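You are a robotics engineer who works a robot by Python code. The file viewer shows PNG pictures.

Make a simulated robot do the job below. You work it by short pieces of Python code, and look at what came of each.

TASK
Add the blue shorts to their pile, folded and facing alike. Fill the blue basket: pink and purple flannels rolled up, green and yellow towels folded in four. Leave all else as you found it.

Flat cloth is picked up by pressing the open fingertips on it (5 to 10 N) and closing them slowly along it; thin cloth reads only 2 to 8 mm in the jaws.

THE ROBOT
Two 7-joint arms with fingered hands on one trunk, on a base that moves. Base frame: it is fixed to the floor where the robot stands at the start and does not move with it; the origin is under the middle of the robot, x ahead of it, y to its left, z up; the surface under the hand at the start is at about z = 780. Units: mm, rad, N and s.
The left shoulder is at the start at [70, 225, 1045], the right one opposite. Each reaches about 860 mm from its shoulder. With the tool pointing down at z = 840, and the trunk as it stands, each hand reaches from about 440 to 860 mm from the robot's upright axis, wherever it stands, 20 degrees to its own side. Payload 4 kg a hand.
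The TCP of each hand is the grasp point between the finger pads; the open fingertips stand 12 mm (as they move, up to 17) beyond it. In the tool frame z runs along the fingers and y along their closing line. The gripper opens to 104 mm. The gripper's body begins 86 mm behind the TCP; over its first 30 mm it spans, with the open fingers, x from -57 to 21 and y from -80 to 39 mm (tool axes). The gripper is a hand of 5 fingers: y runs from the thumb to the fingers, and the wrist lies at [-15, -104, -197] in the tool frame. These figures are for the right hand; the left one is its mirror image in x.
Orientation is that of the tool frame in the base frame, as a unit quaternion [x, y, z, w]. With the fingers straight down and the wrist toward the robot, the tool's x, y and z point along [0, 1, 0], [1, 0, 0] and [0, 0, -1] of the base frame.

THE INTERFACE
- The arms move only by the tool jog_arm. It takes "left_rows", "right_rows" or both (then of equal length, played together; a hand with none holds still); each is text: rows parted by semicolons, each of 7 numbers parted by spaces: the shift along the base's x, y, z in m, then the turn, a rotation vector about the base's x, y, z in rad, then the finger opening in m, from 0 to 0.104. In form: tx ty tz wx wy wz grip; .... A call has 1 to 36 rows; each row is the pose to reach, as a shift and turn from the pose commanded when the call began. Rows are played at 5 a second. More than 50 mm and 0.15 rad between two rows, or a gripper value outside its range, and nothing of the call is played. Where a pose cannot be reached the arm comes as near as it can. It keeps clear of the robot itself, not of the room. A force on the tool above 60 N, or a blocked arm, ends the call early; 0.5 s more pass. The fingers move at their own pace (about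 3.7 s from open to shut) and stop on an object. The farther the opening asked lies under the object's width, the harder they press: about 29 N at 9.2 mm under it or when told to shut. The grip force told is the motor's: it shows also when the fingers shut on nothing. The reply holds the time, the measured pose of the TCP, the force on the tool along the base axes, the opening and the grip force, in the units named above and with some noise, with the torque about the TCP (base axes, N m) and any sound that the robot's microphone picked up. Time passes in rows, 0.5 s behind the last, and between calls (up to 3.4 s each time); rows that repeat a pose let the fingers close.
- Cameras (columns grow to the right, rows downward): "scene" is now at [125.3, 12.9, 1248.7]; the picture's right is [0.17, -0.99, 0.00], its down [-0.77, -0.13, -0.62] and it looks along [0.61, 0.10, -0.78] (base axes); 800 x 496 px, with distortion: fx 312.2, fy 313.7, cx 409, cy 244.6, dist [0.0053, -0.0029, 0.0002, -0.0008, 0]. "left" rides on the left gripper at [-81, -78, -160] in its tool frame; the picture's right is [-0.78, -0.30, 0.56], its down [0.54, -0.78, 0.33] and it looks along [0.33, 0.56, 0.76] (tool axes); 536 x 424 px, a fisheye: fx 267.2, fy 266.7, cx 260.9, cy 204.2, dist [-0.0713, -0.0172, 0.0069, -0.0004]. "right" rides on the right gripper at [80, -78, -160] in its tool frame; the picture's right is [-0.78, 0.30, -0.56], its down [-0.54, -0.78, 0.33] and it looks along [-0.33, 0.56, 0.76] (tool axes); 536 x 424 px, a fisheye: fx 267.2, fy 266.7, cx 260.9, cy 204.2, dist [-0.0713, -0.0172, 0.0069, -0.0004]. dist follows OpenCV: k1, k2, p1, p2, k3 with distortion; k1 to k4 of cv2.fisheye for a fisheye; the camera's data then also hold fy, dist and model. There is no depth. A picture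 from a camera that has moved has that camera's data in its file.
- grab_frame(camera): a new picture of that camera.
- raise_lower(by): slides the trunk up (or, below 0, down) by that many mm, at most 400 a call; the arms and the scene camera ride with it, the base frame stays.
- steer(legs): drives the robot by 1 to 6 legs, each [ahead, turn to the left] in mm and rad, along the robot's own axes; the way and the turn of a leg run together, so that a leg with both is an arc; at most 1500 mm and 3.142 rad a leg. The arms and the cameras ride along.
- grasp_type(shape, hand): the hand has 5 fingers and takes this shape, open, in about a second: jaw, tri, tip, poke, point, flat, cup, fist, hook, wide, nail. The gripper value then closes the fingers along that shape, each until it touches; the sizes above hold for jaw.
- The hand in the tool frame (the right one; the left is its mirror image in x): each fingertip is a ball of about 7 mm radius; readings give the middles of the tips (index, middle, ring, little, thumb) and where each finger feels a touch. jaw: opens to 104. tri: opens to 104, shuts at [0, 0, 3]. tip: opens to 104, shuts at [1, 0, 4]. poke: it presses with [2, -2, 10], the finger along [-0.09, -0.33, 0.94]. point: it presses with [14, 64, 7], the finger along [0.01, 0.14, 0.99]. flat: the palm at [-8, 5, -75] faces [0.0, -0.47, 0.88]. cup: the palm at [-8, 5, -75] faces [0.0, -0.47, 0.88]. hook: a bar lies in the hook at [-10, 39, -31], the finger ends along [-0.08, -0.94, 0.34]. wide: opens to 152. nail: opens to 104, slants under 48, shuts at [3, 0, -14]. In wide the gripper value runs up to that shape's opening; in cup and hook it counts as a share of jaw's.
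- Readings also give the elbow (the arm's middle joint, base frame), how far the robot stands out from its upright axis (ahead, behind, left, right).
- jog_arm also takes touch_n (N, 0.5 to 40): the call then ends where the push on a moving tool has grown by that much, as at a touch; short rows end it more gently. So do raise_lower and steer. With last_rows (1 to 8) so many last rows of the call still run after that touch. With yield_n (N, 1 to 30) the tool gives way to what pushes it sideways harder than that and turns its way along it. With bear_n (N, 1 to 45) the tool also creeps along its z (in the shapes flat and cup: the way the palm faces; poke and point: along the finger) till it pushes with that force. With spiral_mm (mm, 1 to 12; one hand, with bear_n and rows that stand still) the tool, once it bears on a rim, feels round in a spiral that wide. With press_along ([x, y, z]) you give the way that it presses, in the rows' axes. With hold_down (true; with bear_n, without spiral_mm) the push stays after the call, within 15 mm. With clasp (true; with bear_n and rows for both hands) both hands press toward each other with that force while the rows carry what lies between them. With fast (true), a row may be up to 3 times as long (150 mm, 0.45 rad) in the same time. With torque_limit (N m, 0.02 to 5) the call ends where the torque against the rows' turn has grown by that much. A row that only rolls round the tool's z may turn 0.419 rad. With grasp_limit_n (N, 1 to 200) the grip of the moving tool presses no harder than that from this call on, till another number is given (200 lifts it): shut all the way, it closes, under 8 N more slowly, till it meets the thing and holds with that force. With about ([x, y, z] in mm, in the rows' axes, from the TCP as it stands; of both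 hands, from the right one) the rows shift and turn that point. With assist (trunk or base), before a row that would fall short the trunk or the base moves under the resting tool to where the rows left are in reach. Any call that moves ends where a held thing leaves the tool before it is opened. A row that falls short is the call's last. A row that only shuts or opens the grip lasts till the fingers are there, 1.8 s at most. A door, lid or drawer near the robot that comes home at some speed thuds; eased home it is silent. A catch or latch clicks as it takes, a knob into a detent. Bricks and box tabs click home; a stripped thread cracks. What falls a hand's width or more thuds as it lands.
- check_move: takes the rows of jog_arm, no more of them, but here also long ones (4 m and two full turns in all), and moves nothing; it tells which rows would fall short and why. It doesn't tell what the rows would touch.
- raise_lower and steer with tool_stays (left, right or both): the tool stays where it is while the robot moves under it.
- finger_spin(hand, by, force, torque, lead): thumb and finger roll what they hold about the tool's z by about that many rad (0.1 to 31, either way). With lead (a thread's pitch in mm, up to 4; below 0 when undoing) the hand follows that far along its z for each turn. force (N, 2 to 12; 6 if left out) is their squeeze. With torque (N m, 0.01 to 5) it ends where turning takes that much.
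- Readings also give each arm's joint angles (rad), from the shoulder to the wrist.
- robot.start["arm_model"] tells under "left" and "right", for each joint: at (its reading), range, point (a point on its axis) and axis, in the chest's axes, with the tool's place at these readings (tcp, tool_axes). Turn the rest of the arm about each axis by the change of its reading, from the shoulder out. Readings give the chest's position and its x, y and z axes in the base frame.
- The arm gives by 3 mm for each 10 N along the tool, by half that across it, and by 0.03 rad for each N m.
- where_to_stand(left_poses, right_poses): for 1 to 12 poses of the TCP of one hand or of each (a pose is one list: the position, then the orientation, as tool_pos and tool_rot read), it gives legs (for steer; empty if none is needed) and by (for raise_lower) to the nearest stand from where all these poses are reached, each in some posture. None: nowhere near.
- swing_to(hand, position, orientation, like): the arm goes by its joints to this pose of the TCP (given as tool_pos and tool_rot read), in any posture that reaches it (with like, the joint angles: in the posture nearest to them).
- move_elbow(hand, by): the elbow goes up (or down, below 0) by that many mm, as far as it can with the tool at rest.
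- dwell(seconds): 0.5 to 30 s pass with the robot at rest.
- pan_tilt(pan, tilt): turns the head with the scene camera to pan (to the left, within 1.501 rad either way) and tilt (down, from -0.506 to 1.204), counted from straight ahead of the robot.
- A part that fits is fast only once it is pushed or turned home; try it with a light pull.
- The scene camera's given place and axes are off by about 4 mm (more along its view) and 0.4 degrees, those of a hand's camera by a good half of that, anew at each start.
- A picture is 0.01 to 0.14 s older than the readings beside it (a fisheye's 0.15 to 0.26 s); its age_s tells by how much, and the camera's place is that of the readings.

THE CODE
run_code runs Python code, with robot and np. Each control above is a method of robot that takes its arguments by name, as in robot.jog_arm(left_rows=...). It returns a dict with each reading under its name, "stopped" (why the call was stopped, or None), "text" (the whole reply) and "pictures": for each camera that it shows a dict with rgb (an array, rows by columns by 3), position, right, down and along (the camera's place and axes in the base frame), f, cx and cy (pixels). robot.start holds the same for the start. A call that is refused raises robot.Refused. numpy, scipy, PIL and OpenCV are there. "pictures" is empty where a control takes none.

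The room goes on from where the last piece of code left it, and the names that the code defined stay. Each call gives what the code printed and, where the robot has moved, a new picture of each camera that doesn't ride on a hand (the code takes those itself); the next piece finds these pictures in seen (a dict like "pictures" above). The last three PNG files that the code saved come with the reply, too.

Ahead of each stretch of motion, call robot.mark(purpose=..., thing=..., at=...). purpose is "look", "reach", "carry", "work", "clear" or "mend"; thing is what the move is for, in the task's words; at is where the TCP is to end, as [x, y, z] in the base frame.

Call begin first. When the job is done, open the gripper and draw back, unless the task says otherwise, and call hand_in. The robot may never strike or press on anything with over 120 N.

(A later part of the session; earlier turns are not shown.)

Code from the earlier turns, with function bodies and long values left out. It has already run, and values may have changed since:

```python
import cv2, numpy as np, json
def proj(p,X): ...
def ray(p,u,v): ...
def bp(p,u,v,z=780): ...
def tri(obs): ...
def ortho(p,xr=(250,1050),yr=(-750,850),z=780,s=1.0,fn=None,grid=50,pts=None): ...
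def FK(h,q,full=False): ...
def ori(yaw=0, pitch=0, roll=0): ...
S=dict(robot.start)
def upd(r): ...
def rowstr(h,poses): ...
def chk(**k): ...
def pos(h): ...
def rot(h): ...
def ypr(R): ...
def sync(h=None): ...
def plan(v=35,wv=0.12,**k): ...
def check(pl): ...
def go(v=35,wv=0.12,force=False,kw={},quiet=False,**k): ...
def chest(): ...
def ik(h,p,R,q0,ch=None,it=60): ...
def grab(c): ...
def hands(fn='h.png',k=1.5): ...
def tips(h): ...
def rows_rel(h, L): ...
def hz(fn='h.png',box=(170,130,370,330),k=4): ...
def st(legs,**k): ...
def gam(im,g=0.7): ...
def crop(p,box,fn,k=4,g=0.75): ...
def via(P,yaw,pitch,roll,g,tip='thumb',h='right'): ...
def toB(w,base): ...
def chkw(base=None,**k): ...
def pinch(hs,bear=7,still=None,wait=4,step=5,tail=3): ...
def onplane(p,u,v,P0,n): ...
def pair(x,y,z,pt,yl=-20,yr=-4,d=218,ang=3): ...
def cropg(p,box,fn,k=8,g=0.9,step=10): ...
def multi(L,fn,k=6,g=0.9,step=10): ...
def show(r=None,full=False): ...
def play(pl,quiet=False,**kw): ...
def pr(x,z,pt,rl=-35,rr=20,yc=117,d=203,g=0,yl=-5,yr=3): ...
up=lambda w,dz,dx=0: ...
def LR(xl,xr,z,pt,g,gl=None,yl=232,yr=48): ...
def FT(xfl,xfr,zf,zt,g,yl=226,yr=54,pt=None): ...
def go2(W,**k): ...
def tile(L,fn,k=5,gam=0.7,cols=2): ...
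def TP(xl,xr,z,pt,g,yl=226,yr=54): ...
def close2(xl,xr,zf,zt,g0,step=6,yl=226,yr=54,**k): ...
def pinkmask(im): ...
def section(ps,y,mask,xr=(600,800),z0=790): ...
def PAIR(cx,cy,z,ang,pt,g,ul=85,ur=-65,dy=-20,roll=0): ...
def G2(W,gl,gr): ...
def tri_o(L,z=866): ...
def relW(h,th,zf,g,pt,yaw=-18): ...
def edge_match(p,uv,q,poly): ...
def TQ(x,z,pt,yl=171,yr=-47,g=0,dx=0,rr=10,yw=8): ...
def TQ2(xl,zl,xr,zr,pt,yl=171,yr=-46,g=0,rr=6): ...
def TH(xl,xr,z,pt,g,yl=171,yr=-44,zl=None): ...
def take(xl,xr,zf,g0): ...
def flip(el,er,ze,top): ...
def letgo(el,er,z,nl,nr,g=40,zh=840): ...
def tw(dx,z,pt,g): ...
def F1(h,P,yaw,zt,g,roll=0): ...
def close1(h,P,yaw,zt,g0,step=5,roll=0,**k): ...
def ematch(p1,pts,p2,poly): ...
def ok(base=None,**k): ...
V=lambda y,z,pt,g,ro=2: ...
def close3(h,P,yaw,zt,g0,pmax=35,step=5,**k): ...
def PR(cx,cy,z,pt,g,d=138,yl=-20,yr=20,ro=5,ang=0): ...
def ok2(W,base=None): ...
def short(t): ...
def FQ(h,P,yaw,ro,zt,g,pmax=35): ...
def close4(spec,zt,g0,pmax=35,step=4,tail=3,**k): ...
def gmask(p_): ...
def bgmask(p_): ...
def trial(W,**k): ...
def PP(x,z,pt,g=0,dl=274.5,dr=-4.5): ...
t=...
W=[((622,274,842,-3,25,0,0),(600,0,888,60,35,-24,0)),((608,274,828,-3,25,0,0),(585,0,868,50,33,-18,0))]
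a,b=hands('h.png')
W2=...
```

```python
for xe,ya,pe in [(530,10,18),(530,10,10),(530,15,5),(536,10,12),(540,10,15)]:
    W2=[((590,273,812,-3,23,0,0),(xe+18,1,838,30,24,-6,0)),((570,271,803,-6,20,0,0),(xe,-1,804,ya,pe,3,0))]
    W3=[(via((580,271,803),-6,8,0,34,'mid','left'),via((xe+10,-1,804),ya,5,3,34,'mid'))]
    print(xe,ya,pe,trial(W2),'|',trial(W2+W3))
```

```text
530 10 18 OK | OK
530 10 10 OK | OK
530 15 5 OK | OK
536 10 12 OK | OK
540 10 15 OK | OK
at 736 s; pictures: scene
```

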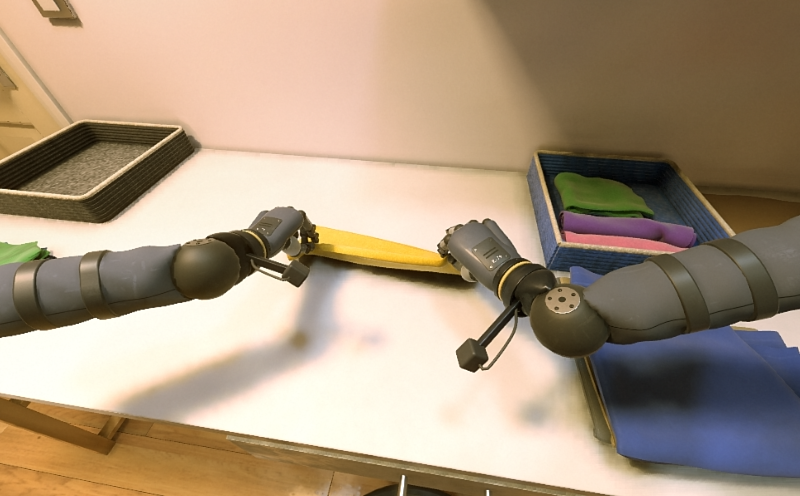

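```python
robot.mark(purpose='mend',thing='yellow towel',at=[570,271,803])
W2=[((590,273,812,-3,23,0,0),(548,1,838,30,24,-6,0)),((570,271,803,-6,20,0,0),(530,-1,804,6,16,2,0))]
r=go2(W2,v=12,wv=0.11)
if not r['stopped']:
    W3=[(via((579,271,803),-6,14,0,18,'mid','left'),via((539,-1,804),6,12,2,18,'mid')),(via((580,271,804),-6,8,0,38,'mid','left'),via((540,-1,805),6,6,2,38,'mid'))]
    W4=[((565,285,850,-22,4,0,48),(545,-25,865,6,2,2,46))]
    print(trial(W3+W4))
    r=go2(W3+W4,v=[3,3,20],wv=0.1)
a,b=hands('h.png'); sc=grab('scene')
ortho(sc,(440,780),(-130,400),790,2.5,'o.png')
```

```text
left [570.4, 270.9, 803.5] ypr [-6.0, 20.0, 0.0] w 0.0 gf 28.7 F [-1.8, 0.6, -1.2] elb [225.0, 544.0, 1025.0] q [1.41, 1.31, -1.77, 2.34, 0.28, -0.89, 1.37]
right [530.0, -1.4, 804.4] ypr [6.0, 16.0, 2.0] w 0.0 gf 28.9 F [-0.2, -0.5, 1.2] elb [501.0, -306.0, 1065.0] q [1.66, 0.38, -1.97, 2.35, 0.52, -1.65, 2.08]
t 738.6 base [93.5, -6.2, 0.073] chest z 1044.7
OK
left [564.6, 285.1, 850.0] ypr [-22.0, 4.0, -0.0] w 45.6 gf 0.1 F [-1.1, 2.0, -0.7] elb [225.0, 545.0, 1054.0] q [1.66, 1.32, -1.7, 2.16, 1.24, -0.88, 0.52]
right [545.2, -25.7, 865.1] ypr [6.0, 2.0, 2.0] w 44.6 gf 0.2 F [-0.9, -0.4, -1.0] elb [474.0, -364.0, 1109.0] q [1.8, 0.57, -1.76, 2.28, 0.99, -1.46, 1.76]
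t 741.0 base [93.5, -6.2, 0.073] chest z 1046.8
at 741 s; pictures: scene, h.png, o.png
```

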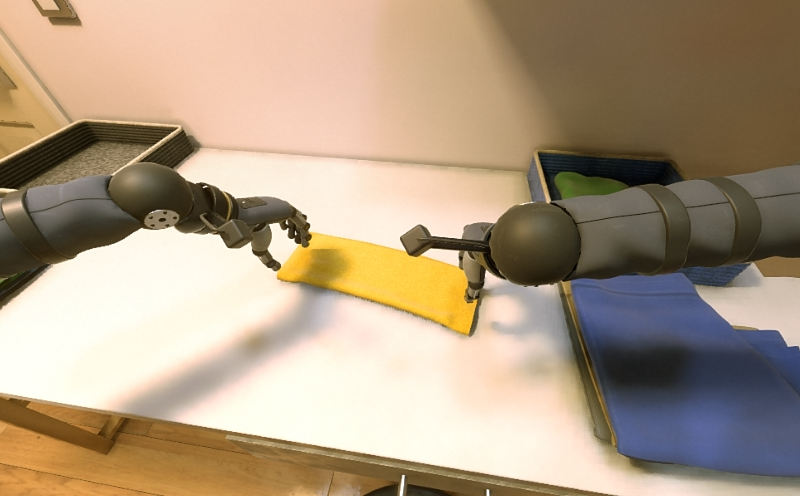

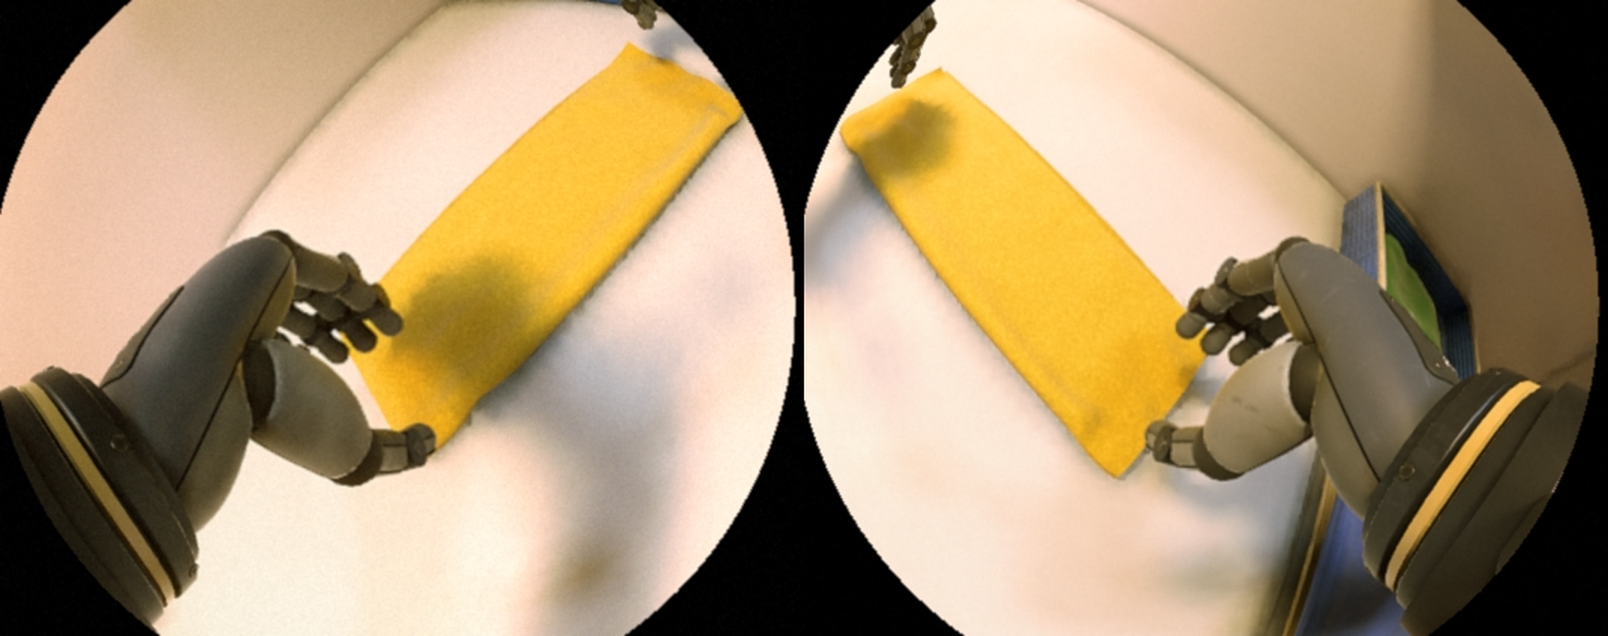

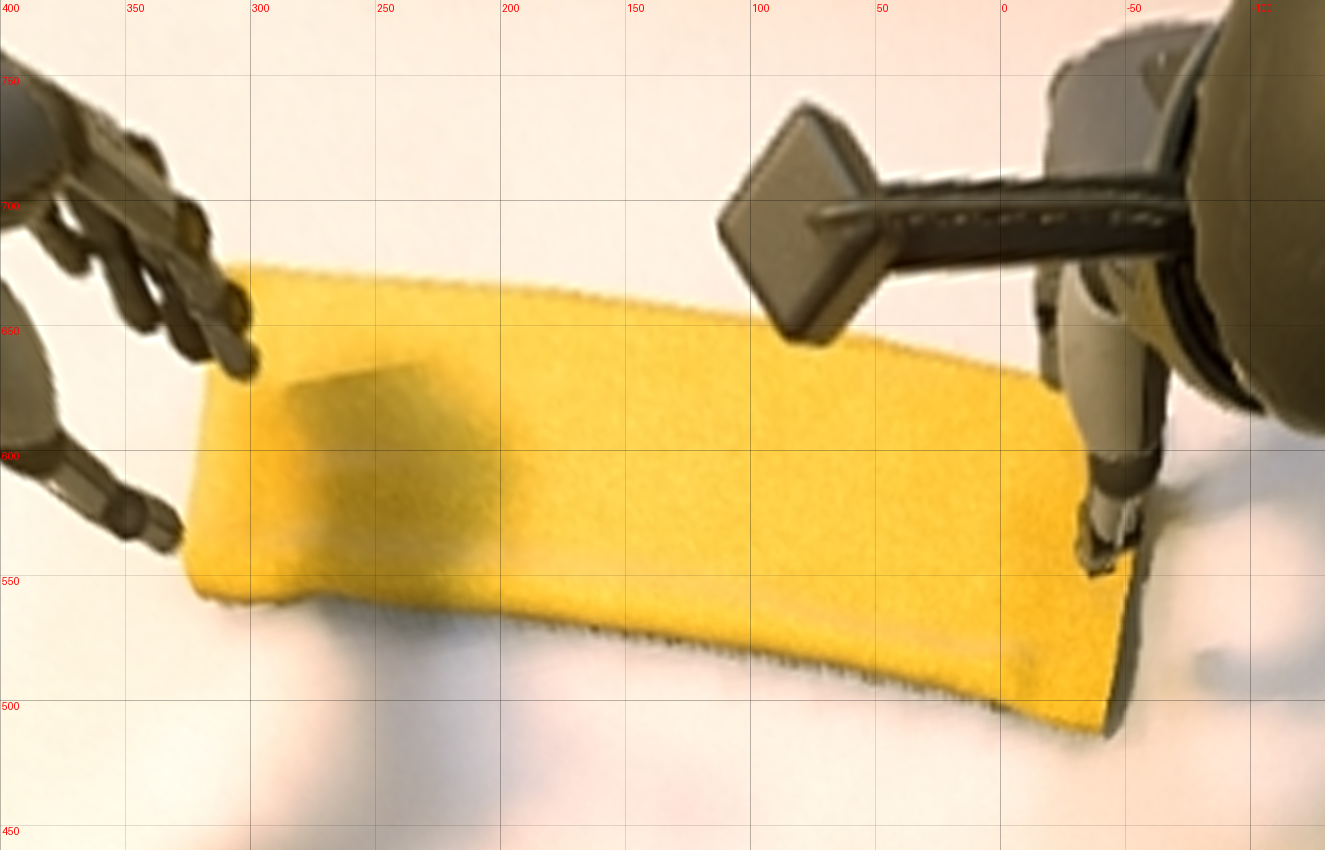

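```python
ortho(a,(460,720),(-100,360),790,3,'o.png'); ortho(b,(460,720),(-100,360),790,3,'o2.png')
multi([(b,(60,30,290,260))],'c.png',6,1.2)
P=np.array((604,264,792.5)); w=F1('left',P,-95,785.5,52); print(np.round(w,1))
print(ok(left=[(595,300,850,-60,3,0,52),up(w,22),w,(605,275,815,-95,16,0,0),(598,215,892,-96,4,0,0),(586,140,912,-97,-3,0,0),(572,55,897,-98,-10,0,0),(563,5,860,-98,-14,0,0),(560,-10,828,-98,-16,0,0),via((554,-50,818),-98,-2,0,34,h='left')]))
```

```text
[604.4 297.3 792.7 -95.    6.1   0.   52. ]
OK
at 741 s; pictures: scene, o.png, o2.png, c.png
```

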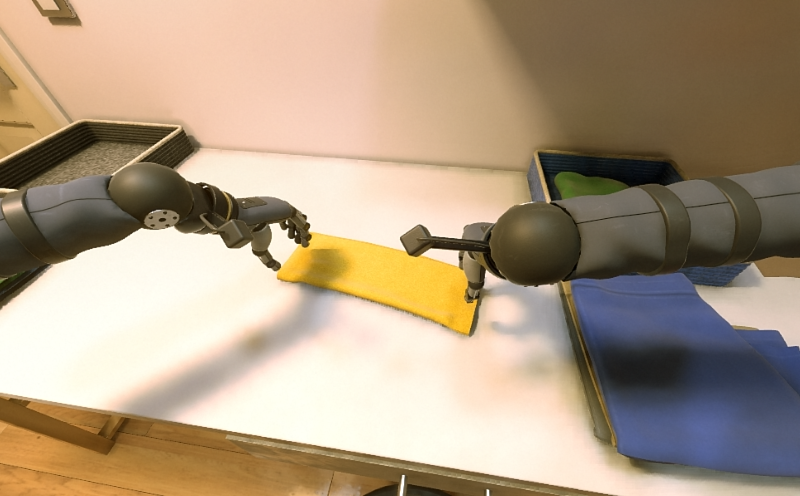

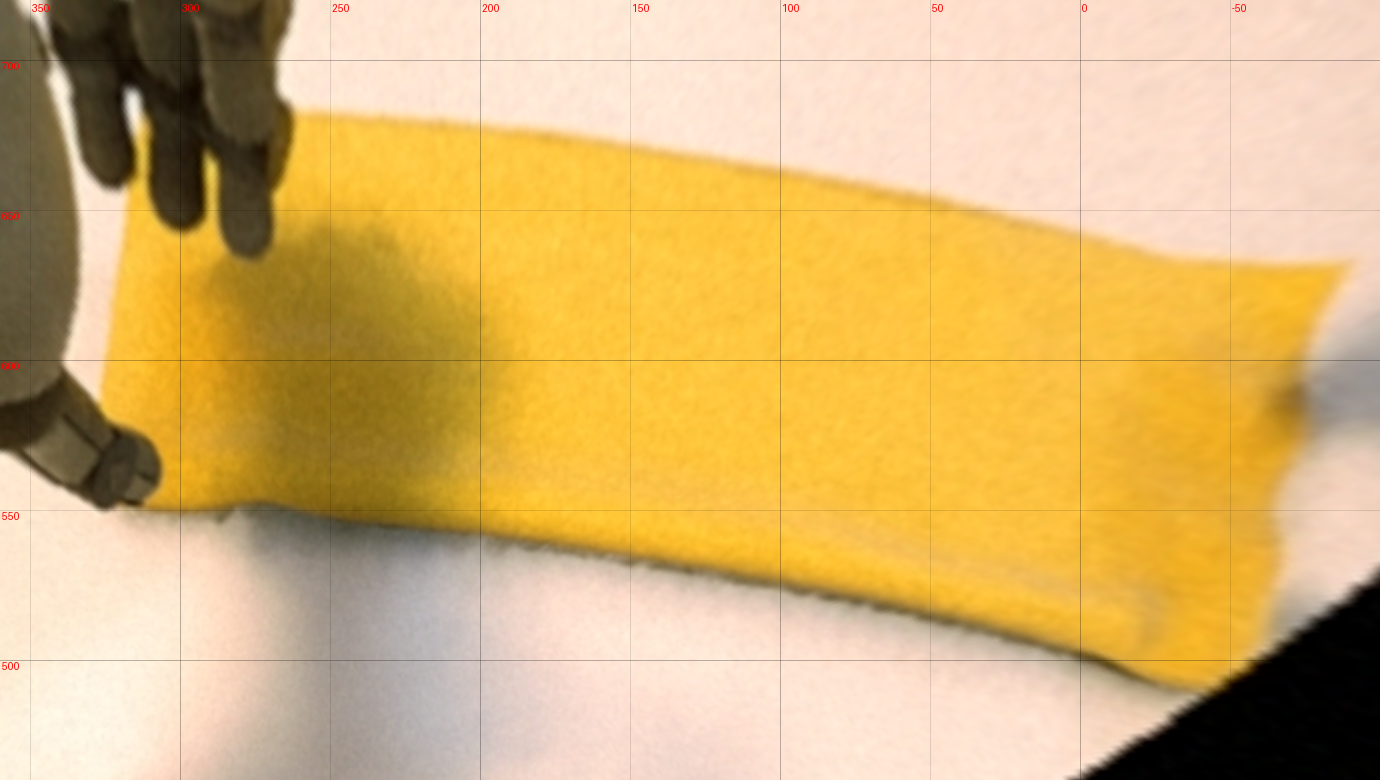

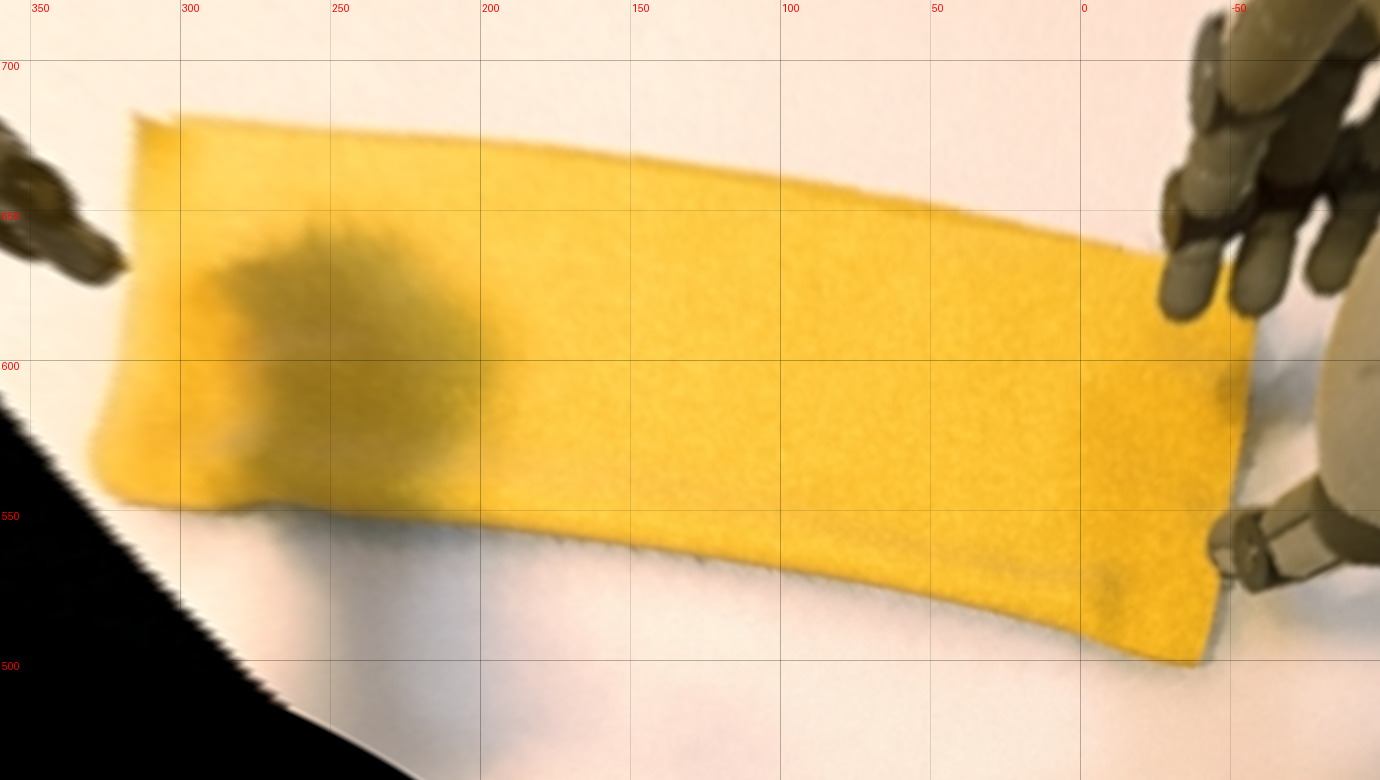

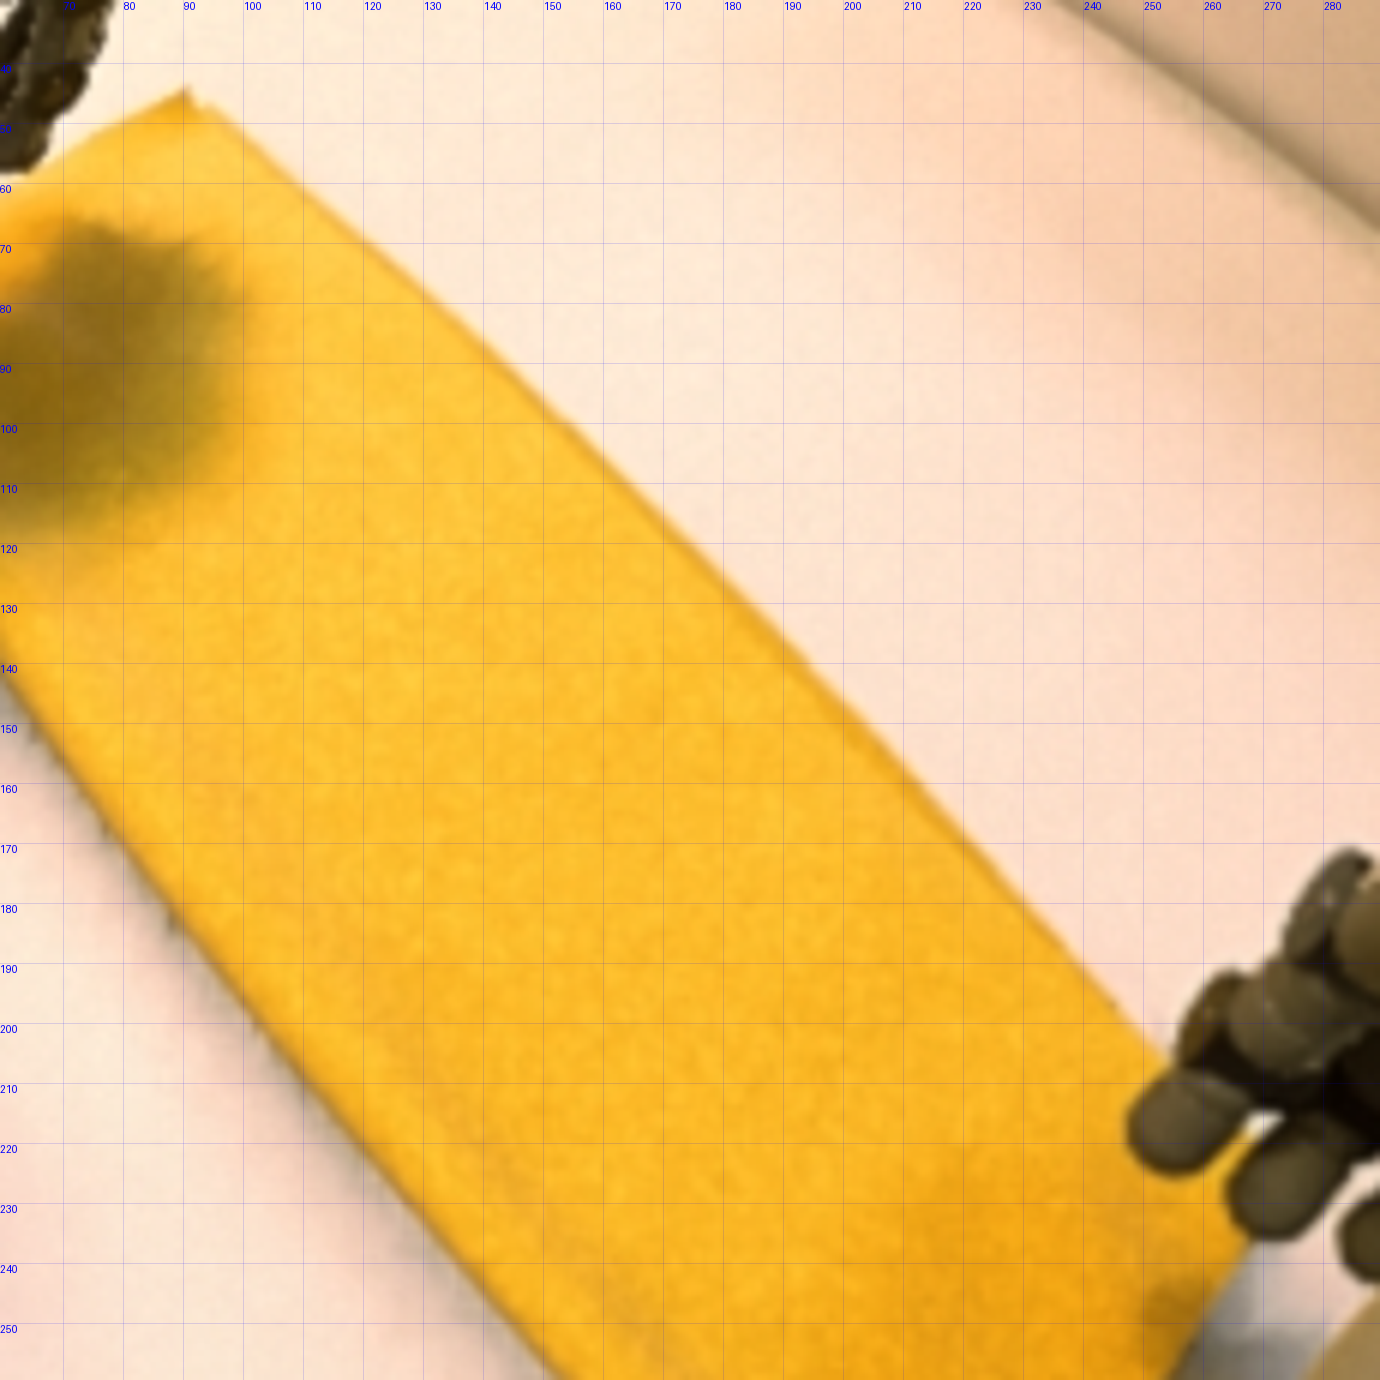

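```python
P=np.array((610,266,792.5)); w=F1('left',P,-95,785.5,52)
W=[((592,296,848,-58,4,0,52),(600,-120,910,5,1,2,46)),(up(w,22),(640,-185,925,0,0,3,50))]
print(trial(W))
robot.mark(purpose='reach',thing='yellow towel',at=list(np.round(w[:3])))
r=go2(W,v=24,wv=0.13)
a=grab('left'); 
T=tips('left'); print(T)
ortho(a,(510,720),(190,390),786,4,'o.png',pts=[t[:2] for t in T])
multi([(a,(170,150,420,380))],'c.png',5,0.8)
```

```text
OK
left [611.0, 299.6, 814.1] ypr [-95.0, 6.0, 0.0] w 50.2 gf 0.0 F [-0.6, 0.2, 0.1] elb [335.0, 495.0, 1026.0] q [1.46, 0.95, -1.56, 1.32, 2.28, -1.36, -1.48]
right [639.9, -185.1, 924.6] ypr [-0.0, 0.0, 3.0] w 49.0 gf 0.2 F [2.4, -0.4, -0.4] elb [382.0, -480.0, 1110.0] q [1.91, 1.01, -1.74, 2.07, 1.2, -1.29, 1.22]
t 743.5 base [93.5, -6.2, 0.073] chest z 1048.3
[[602. 268. 813.]
 [619. 266. 814.]
 [635. 265. 818.]
 [650. 262. 830.]
 [614. 332. 807.]]
at 743 s; pictures: scene, o.png, c.png
```

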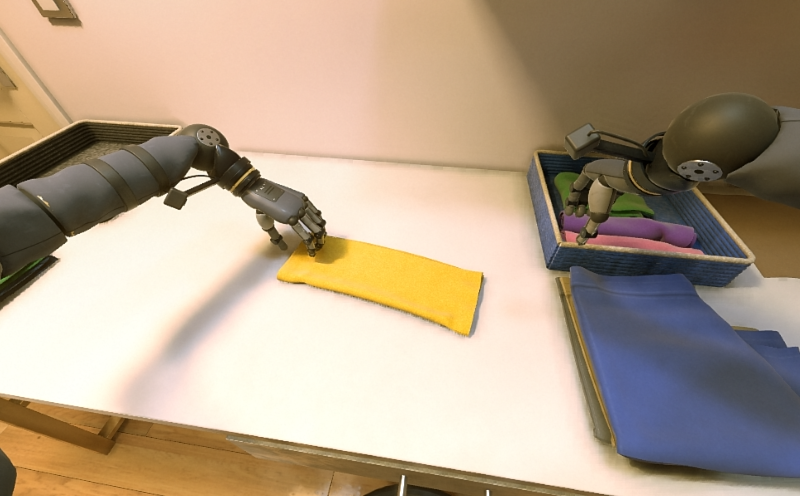

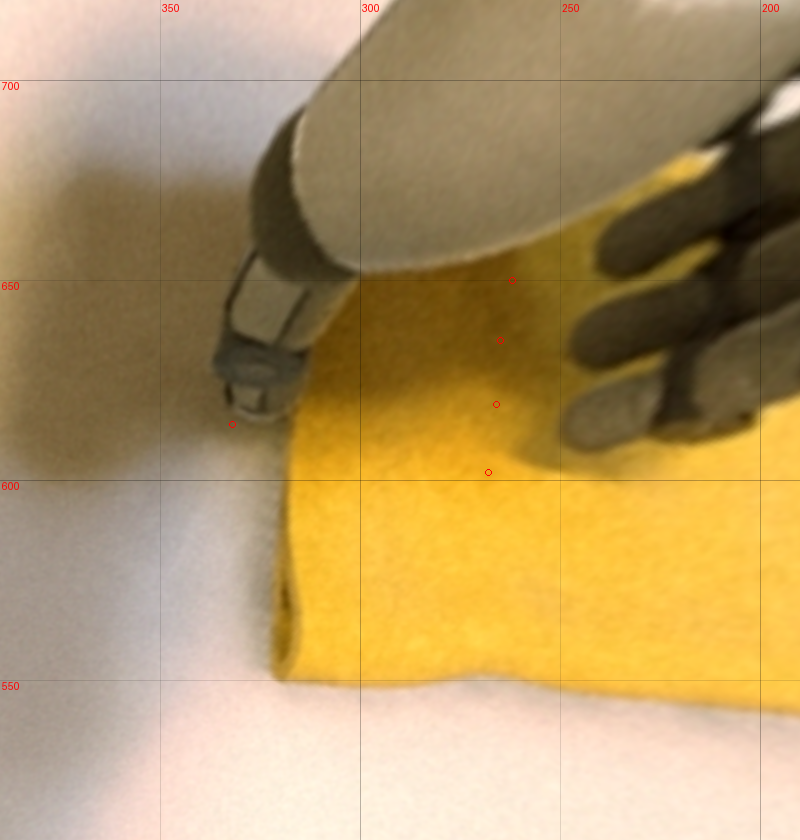

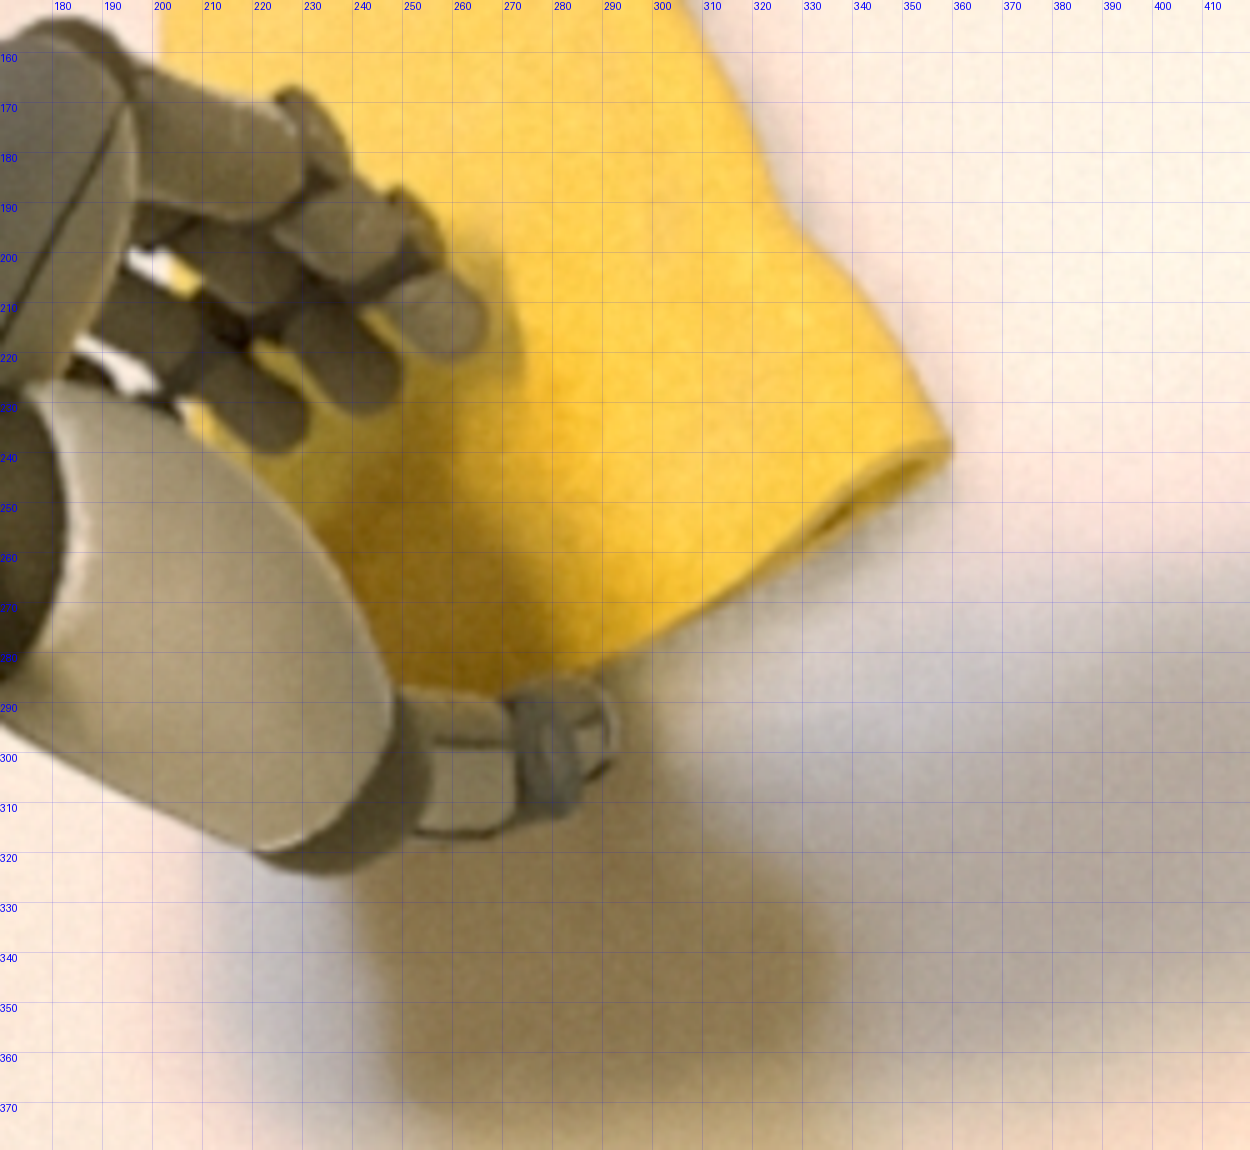

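```python
P=np.array((610,264,792.5)); w=F1('left',P,-95,785.5,52)
r=go(v=8,left=[w])
if not r['stopped']:
    r=close1('left',P,-95,785.5,52)
a0=grab('left')
robot.mark(purpose='work',thing='yellow towel',at=[604,252,856])
if not r['stopped'] and S['left_gripper_width']>0.003 if 'left_gripper_width' in S else not r['stopped']:
    r=go(v=14,left=[(608,274,815,-95,16,0,0),(605,252,856,-95,10,0,0)])
a=grab('left'); sc=grab('scene')
multi([(a0,(170,160,380,350)),(a,(170,160,380,350))],'c.png',4,0.8)
multi([(sc,(255,190,495,345))],'c3.png',6,0.8)
```

```text
> left_touch: [-, -, -, -, [-4.0, -37.9, 11.4]]
left [609.9, 296.8, 796.0] ypr [-95.0, 6.0, -0.0] w 50.5 gf 0.0 F [0.8, 1.9, 5.4] elb [337.0, 493.0, 1023.0] q [1.46, 0.94, -1.61, 1.31, 2.3, -1.32, -1.5]
right [639.0, -185.1, 925.2] ypr [-0.0, 0.0, 3.0] w 49.0 gf 0.1 F [0.6, -0.9, 0.0] elb [382.0, -480.0, 1108.0] q [1.92, 1.01, -1.74, 2.07, 1.21, -1.29, 1.22]
t 744.4 base [93.5, -6.2, 0.073] chest z 1046.0
left [609.0, 275.5, 793.4] ypr [-95.0, 18.0, 0.0] w 6.2 gf 28.7 F [-1.0, 2.1, 4.5] elb [337.0, 490.0, 1000.0] q [1.35, 0.92, -1.52, 1.24, 2.47, -1.35, -1.62]
right [639.3, -184.9, 924.7] ypr [-0.0, 0.0, 3.0] w 49.0 gf 0.1 F [-0.1, -1.3, -0.3] elb [382.0, -480.0, 1108.0] q [1.92, 1.01, -1.74, 2.07, 1.21, -1.29, 1.22]
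t 747.6 base [93.5, -6.2, 0.073] chest z 1045.8
left [604.5, 252.9, 855.0] ypr [-95.0, 10.0, -0.0] w 3.1 gf 29.0 F [-2.5, 0.8, -1.0] elb [339.0, 493.0, 1039.0] q [1.53, 0.94, -1.56, 1.42, 2.35, -1.32, -1.36]
right [639.7, -184.9, 924.6] ypr [-0.0, 0.0, 3.0] w 49.0 gf 0.1 F [0.0, -1.1, -0.7] elb [382.0, -480.0, 1109.0] q [1.92, 1.01, -1.74, 2.07, 1.2, -1.29, 1.22]
t 749.2 base [93.5, -6.2, 0.073] chest z 1047.5
at 749 s; pictures: scene, c.png, c3.png
```

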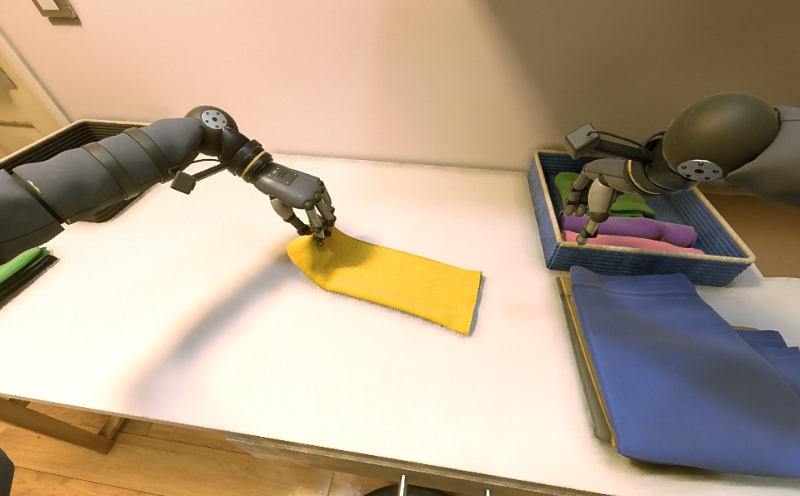

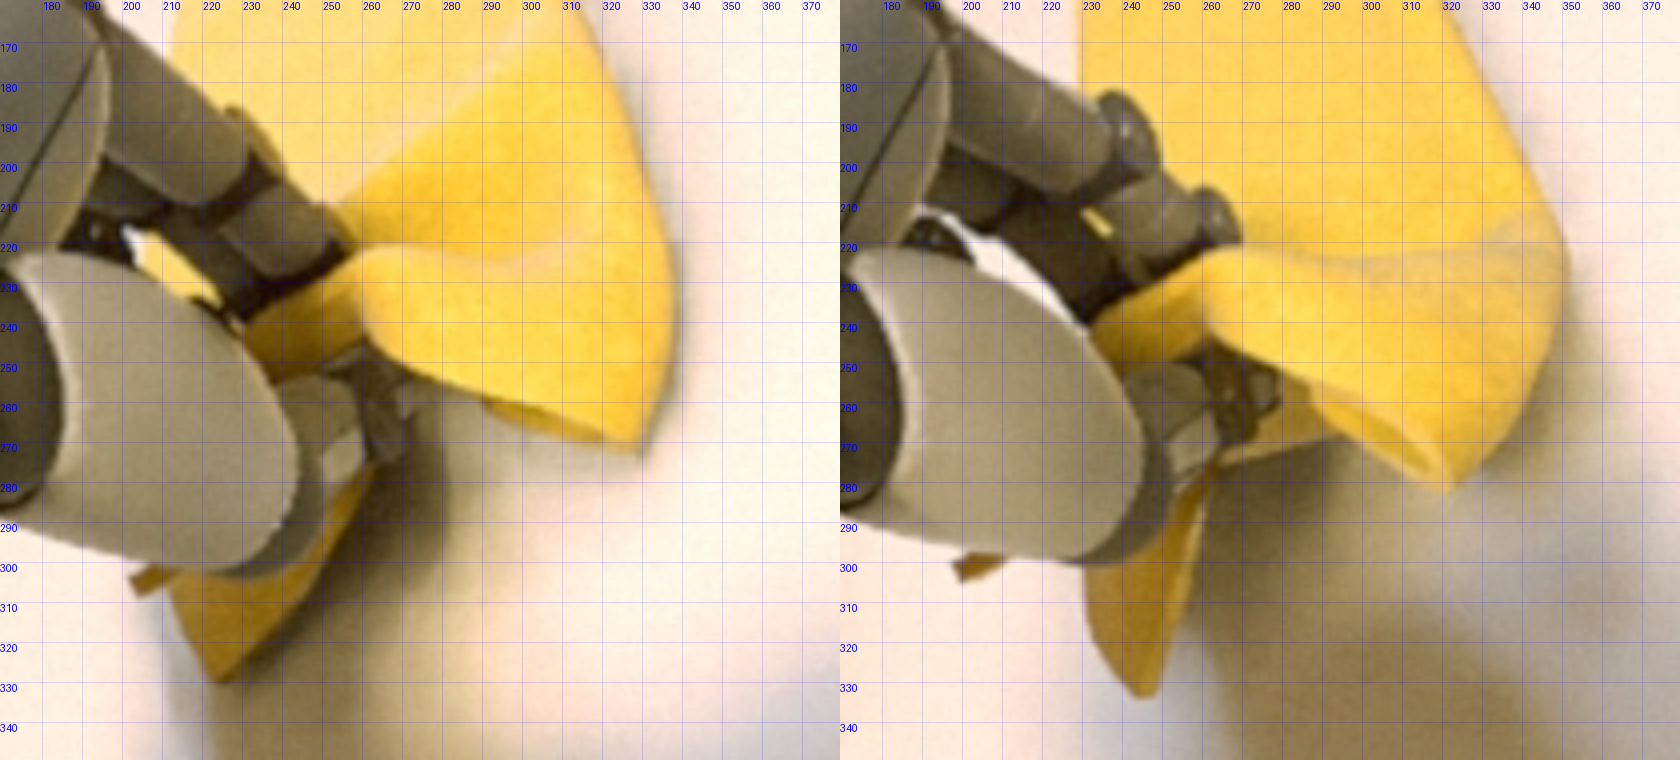

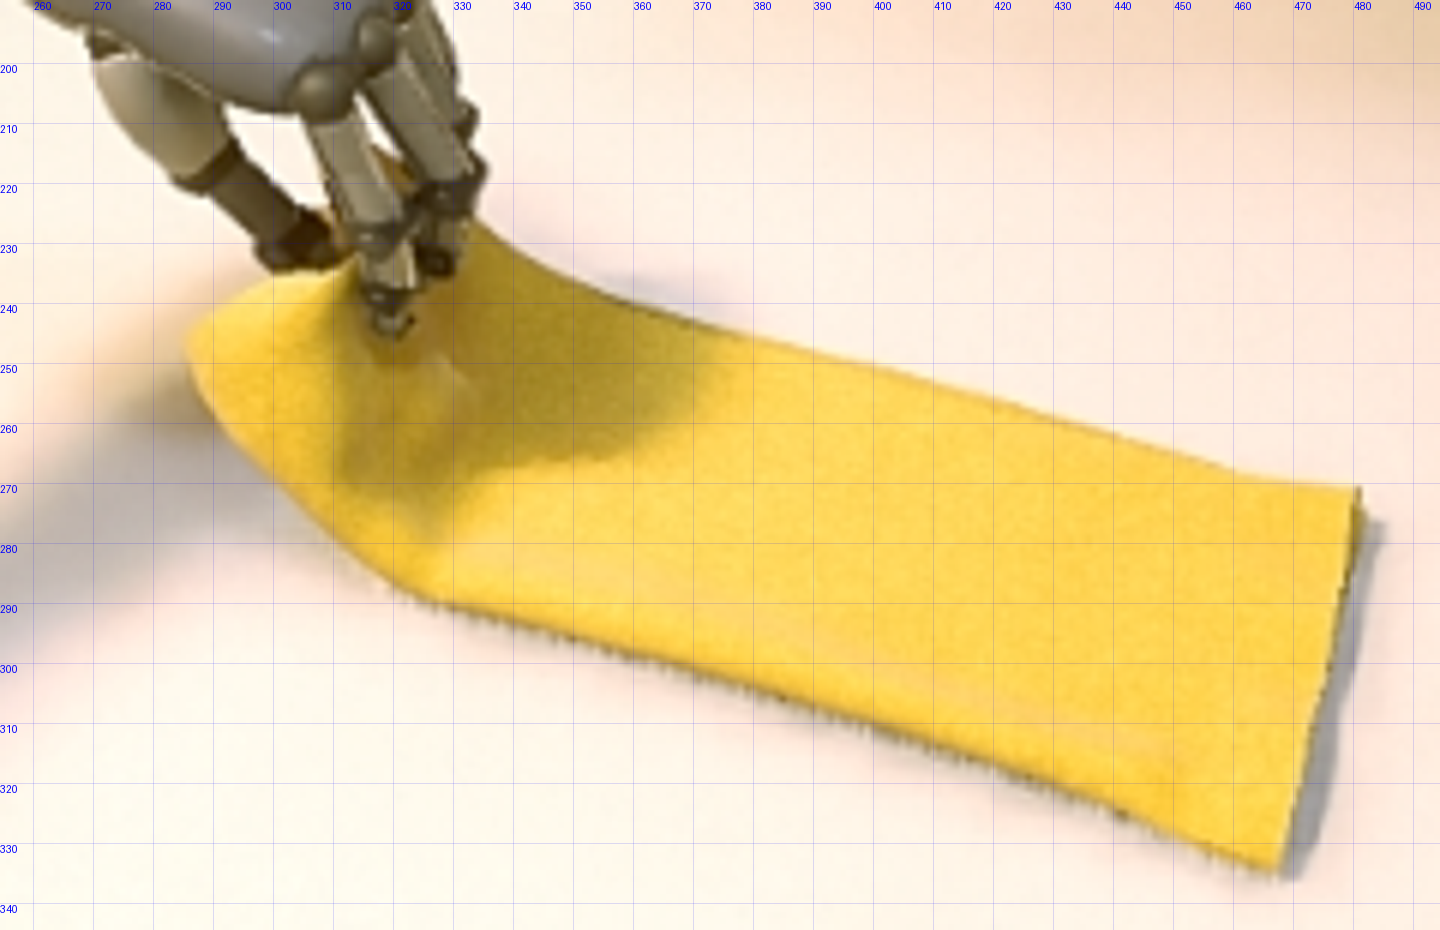

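```python
print([bp(sc,*q,790).round() for q in [(481,271),(467,335)]])
robot.mark(purpose='work',thing='yellow towel',at=[561,-10,828])
r=go(v=18,left=[(599,213,892,-96,4,0,0),(588,140,912,-97,-3,0,0),(574,58,897,-98,-10,0,0),(565,8,862,-99,-14,0,0)])
a,b=hands('h.png'); sc=grab('scene')
multi([(a,(170,170,440,424)),(b,(20,100,220,354))],'c.png',4,0.7)
```

```text
[array([627., -60., 790.]), array([487., -39., 790.])]
left [565.3, 7.0, 861.9] ypr [-99.0, -14.0, -0.0] w 2.8 gf 29.0 F [0.4, 0.8, 0.5] elb [453.0, 335.0, 1106.0] q [1.76, 0.33, -1.73, 1.61, 1.98, -1.14, -0.61]
right [639.7, -185.0, 924.5] ypr [-0.0, 0.0, 3.0] w 49.0 gf 0.0 F [0.3, -1.2, -0.3] elb [382.0, -480.0, 1109.0] q [1.92, 1.01, -1.74, 2.07, 1.2, -1.29, 1.22]
t 753.0 base [93.5, -6.2, 0.073] chest z 1047.9
at 753 s; pictures: scene, h.png, c.png
```

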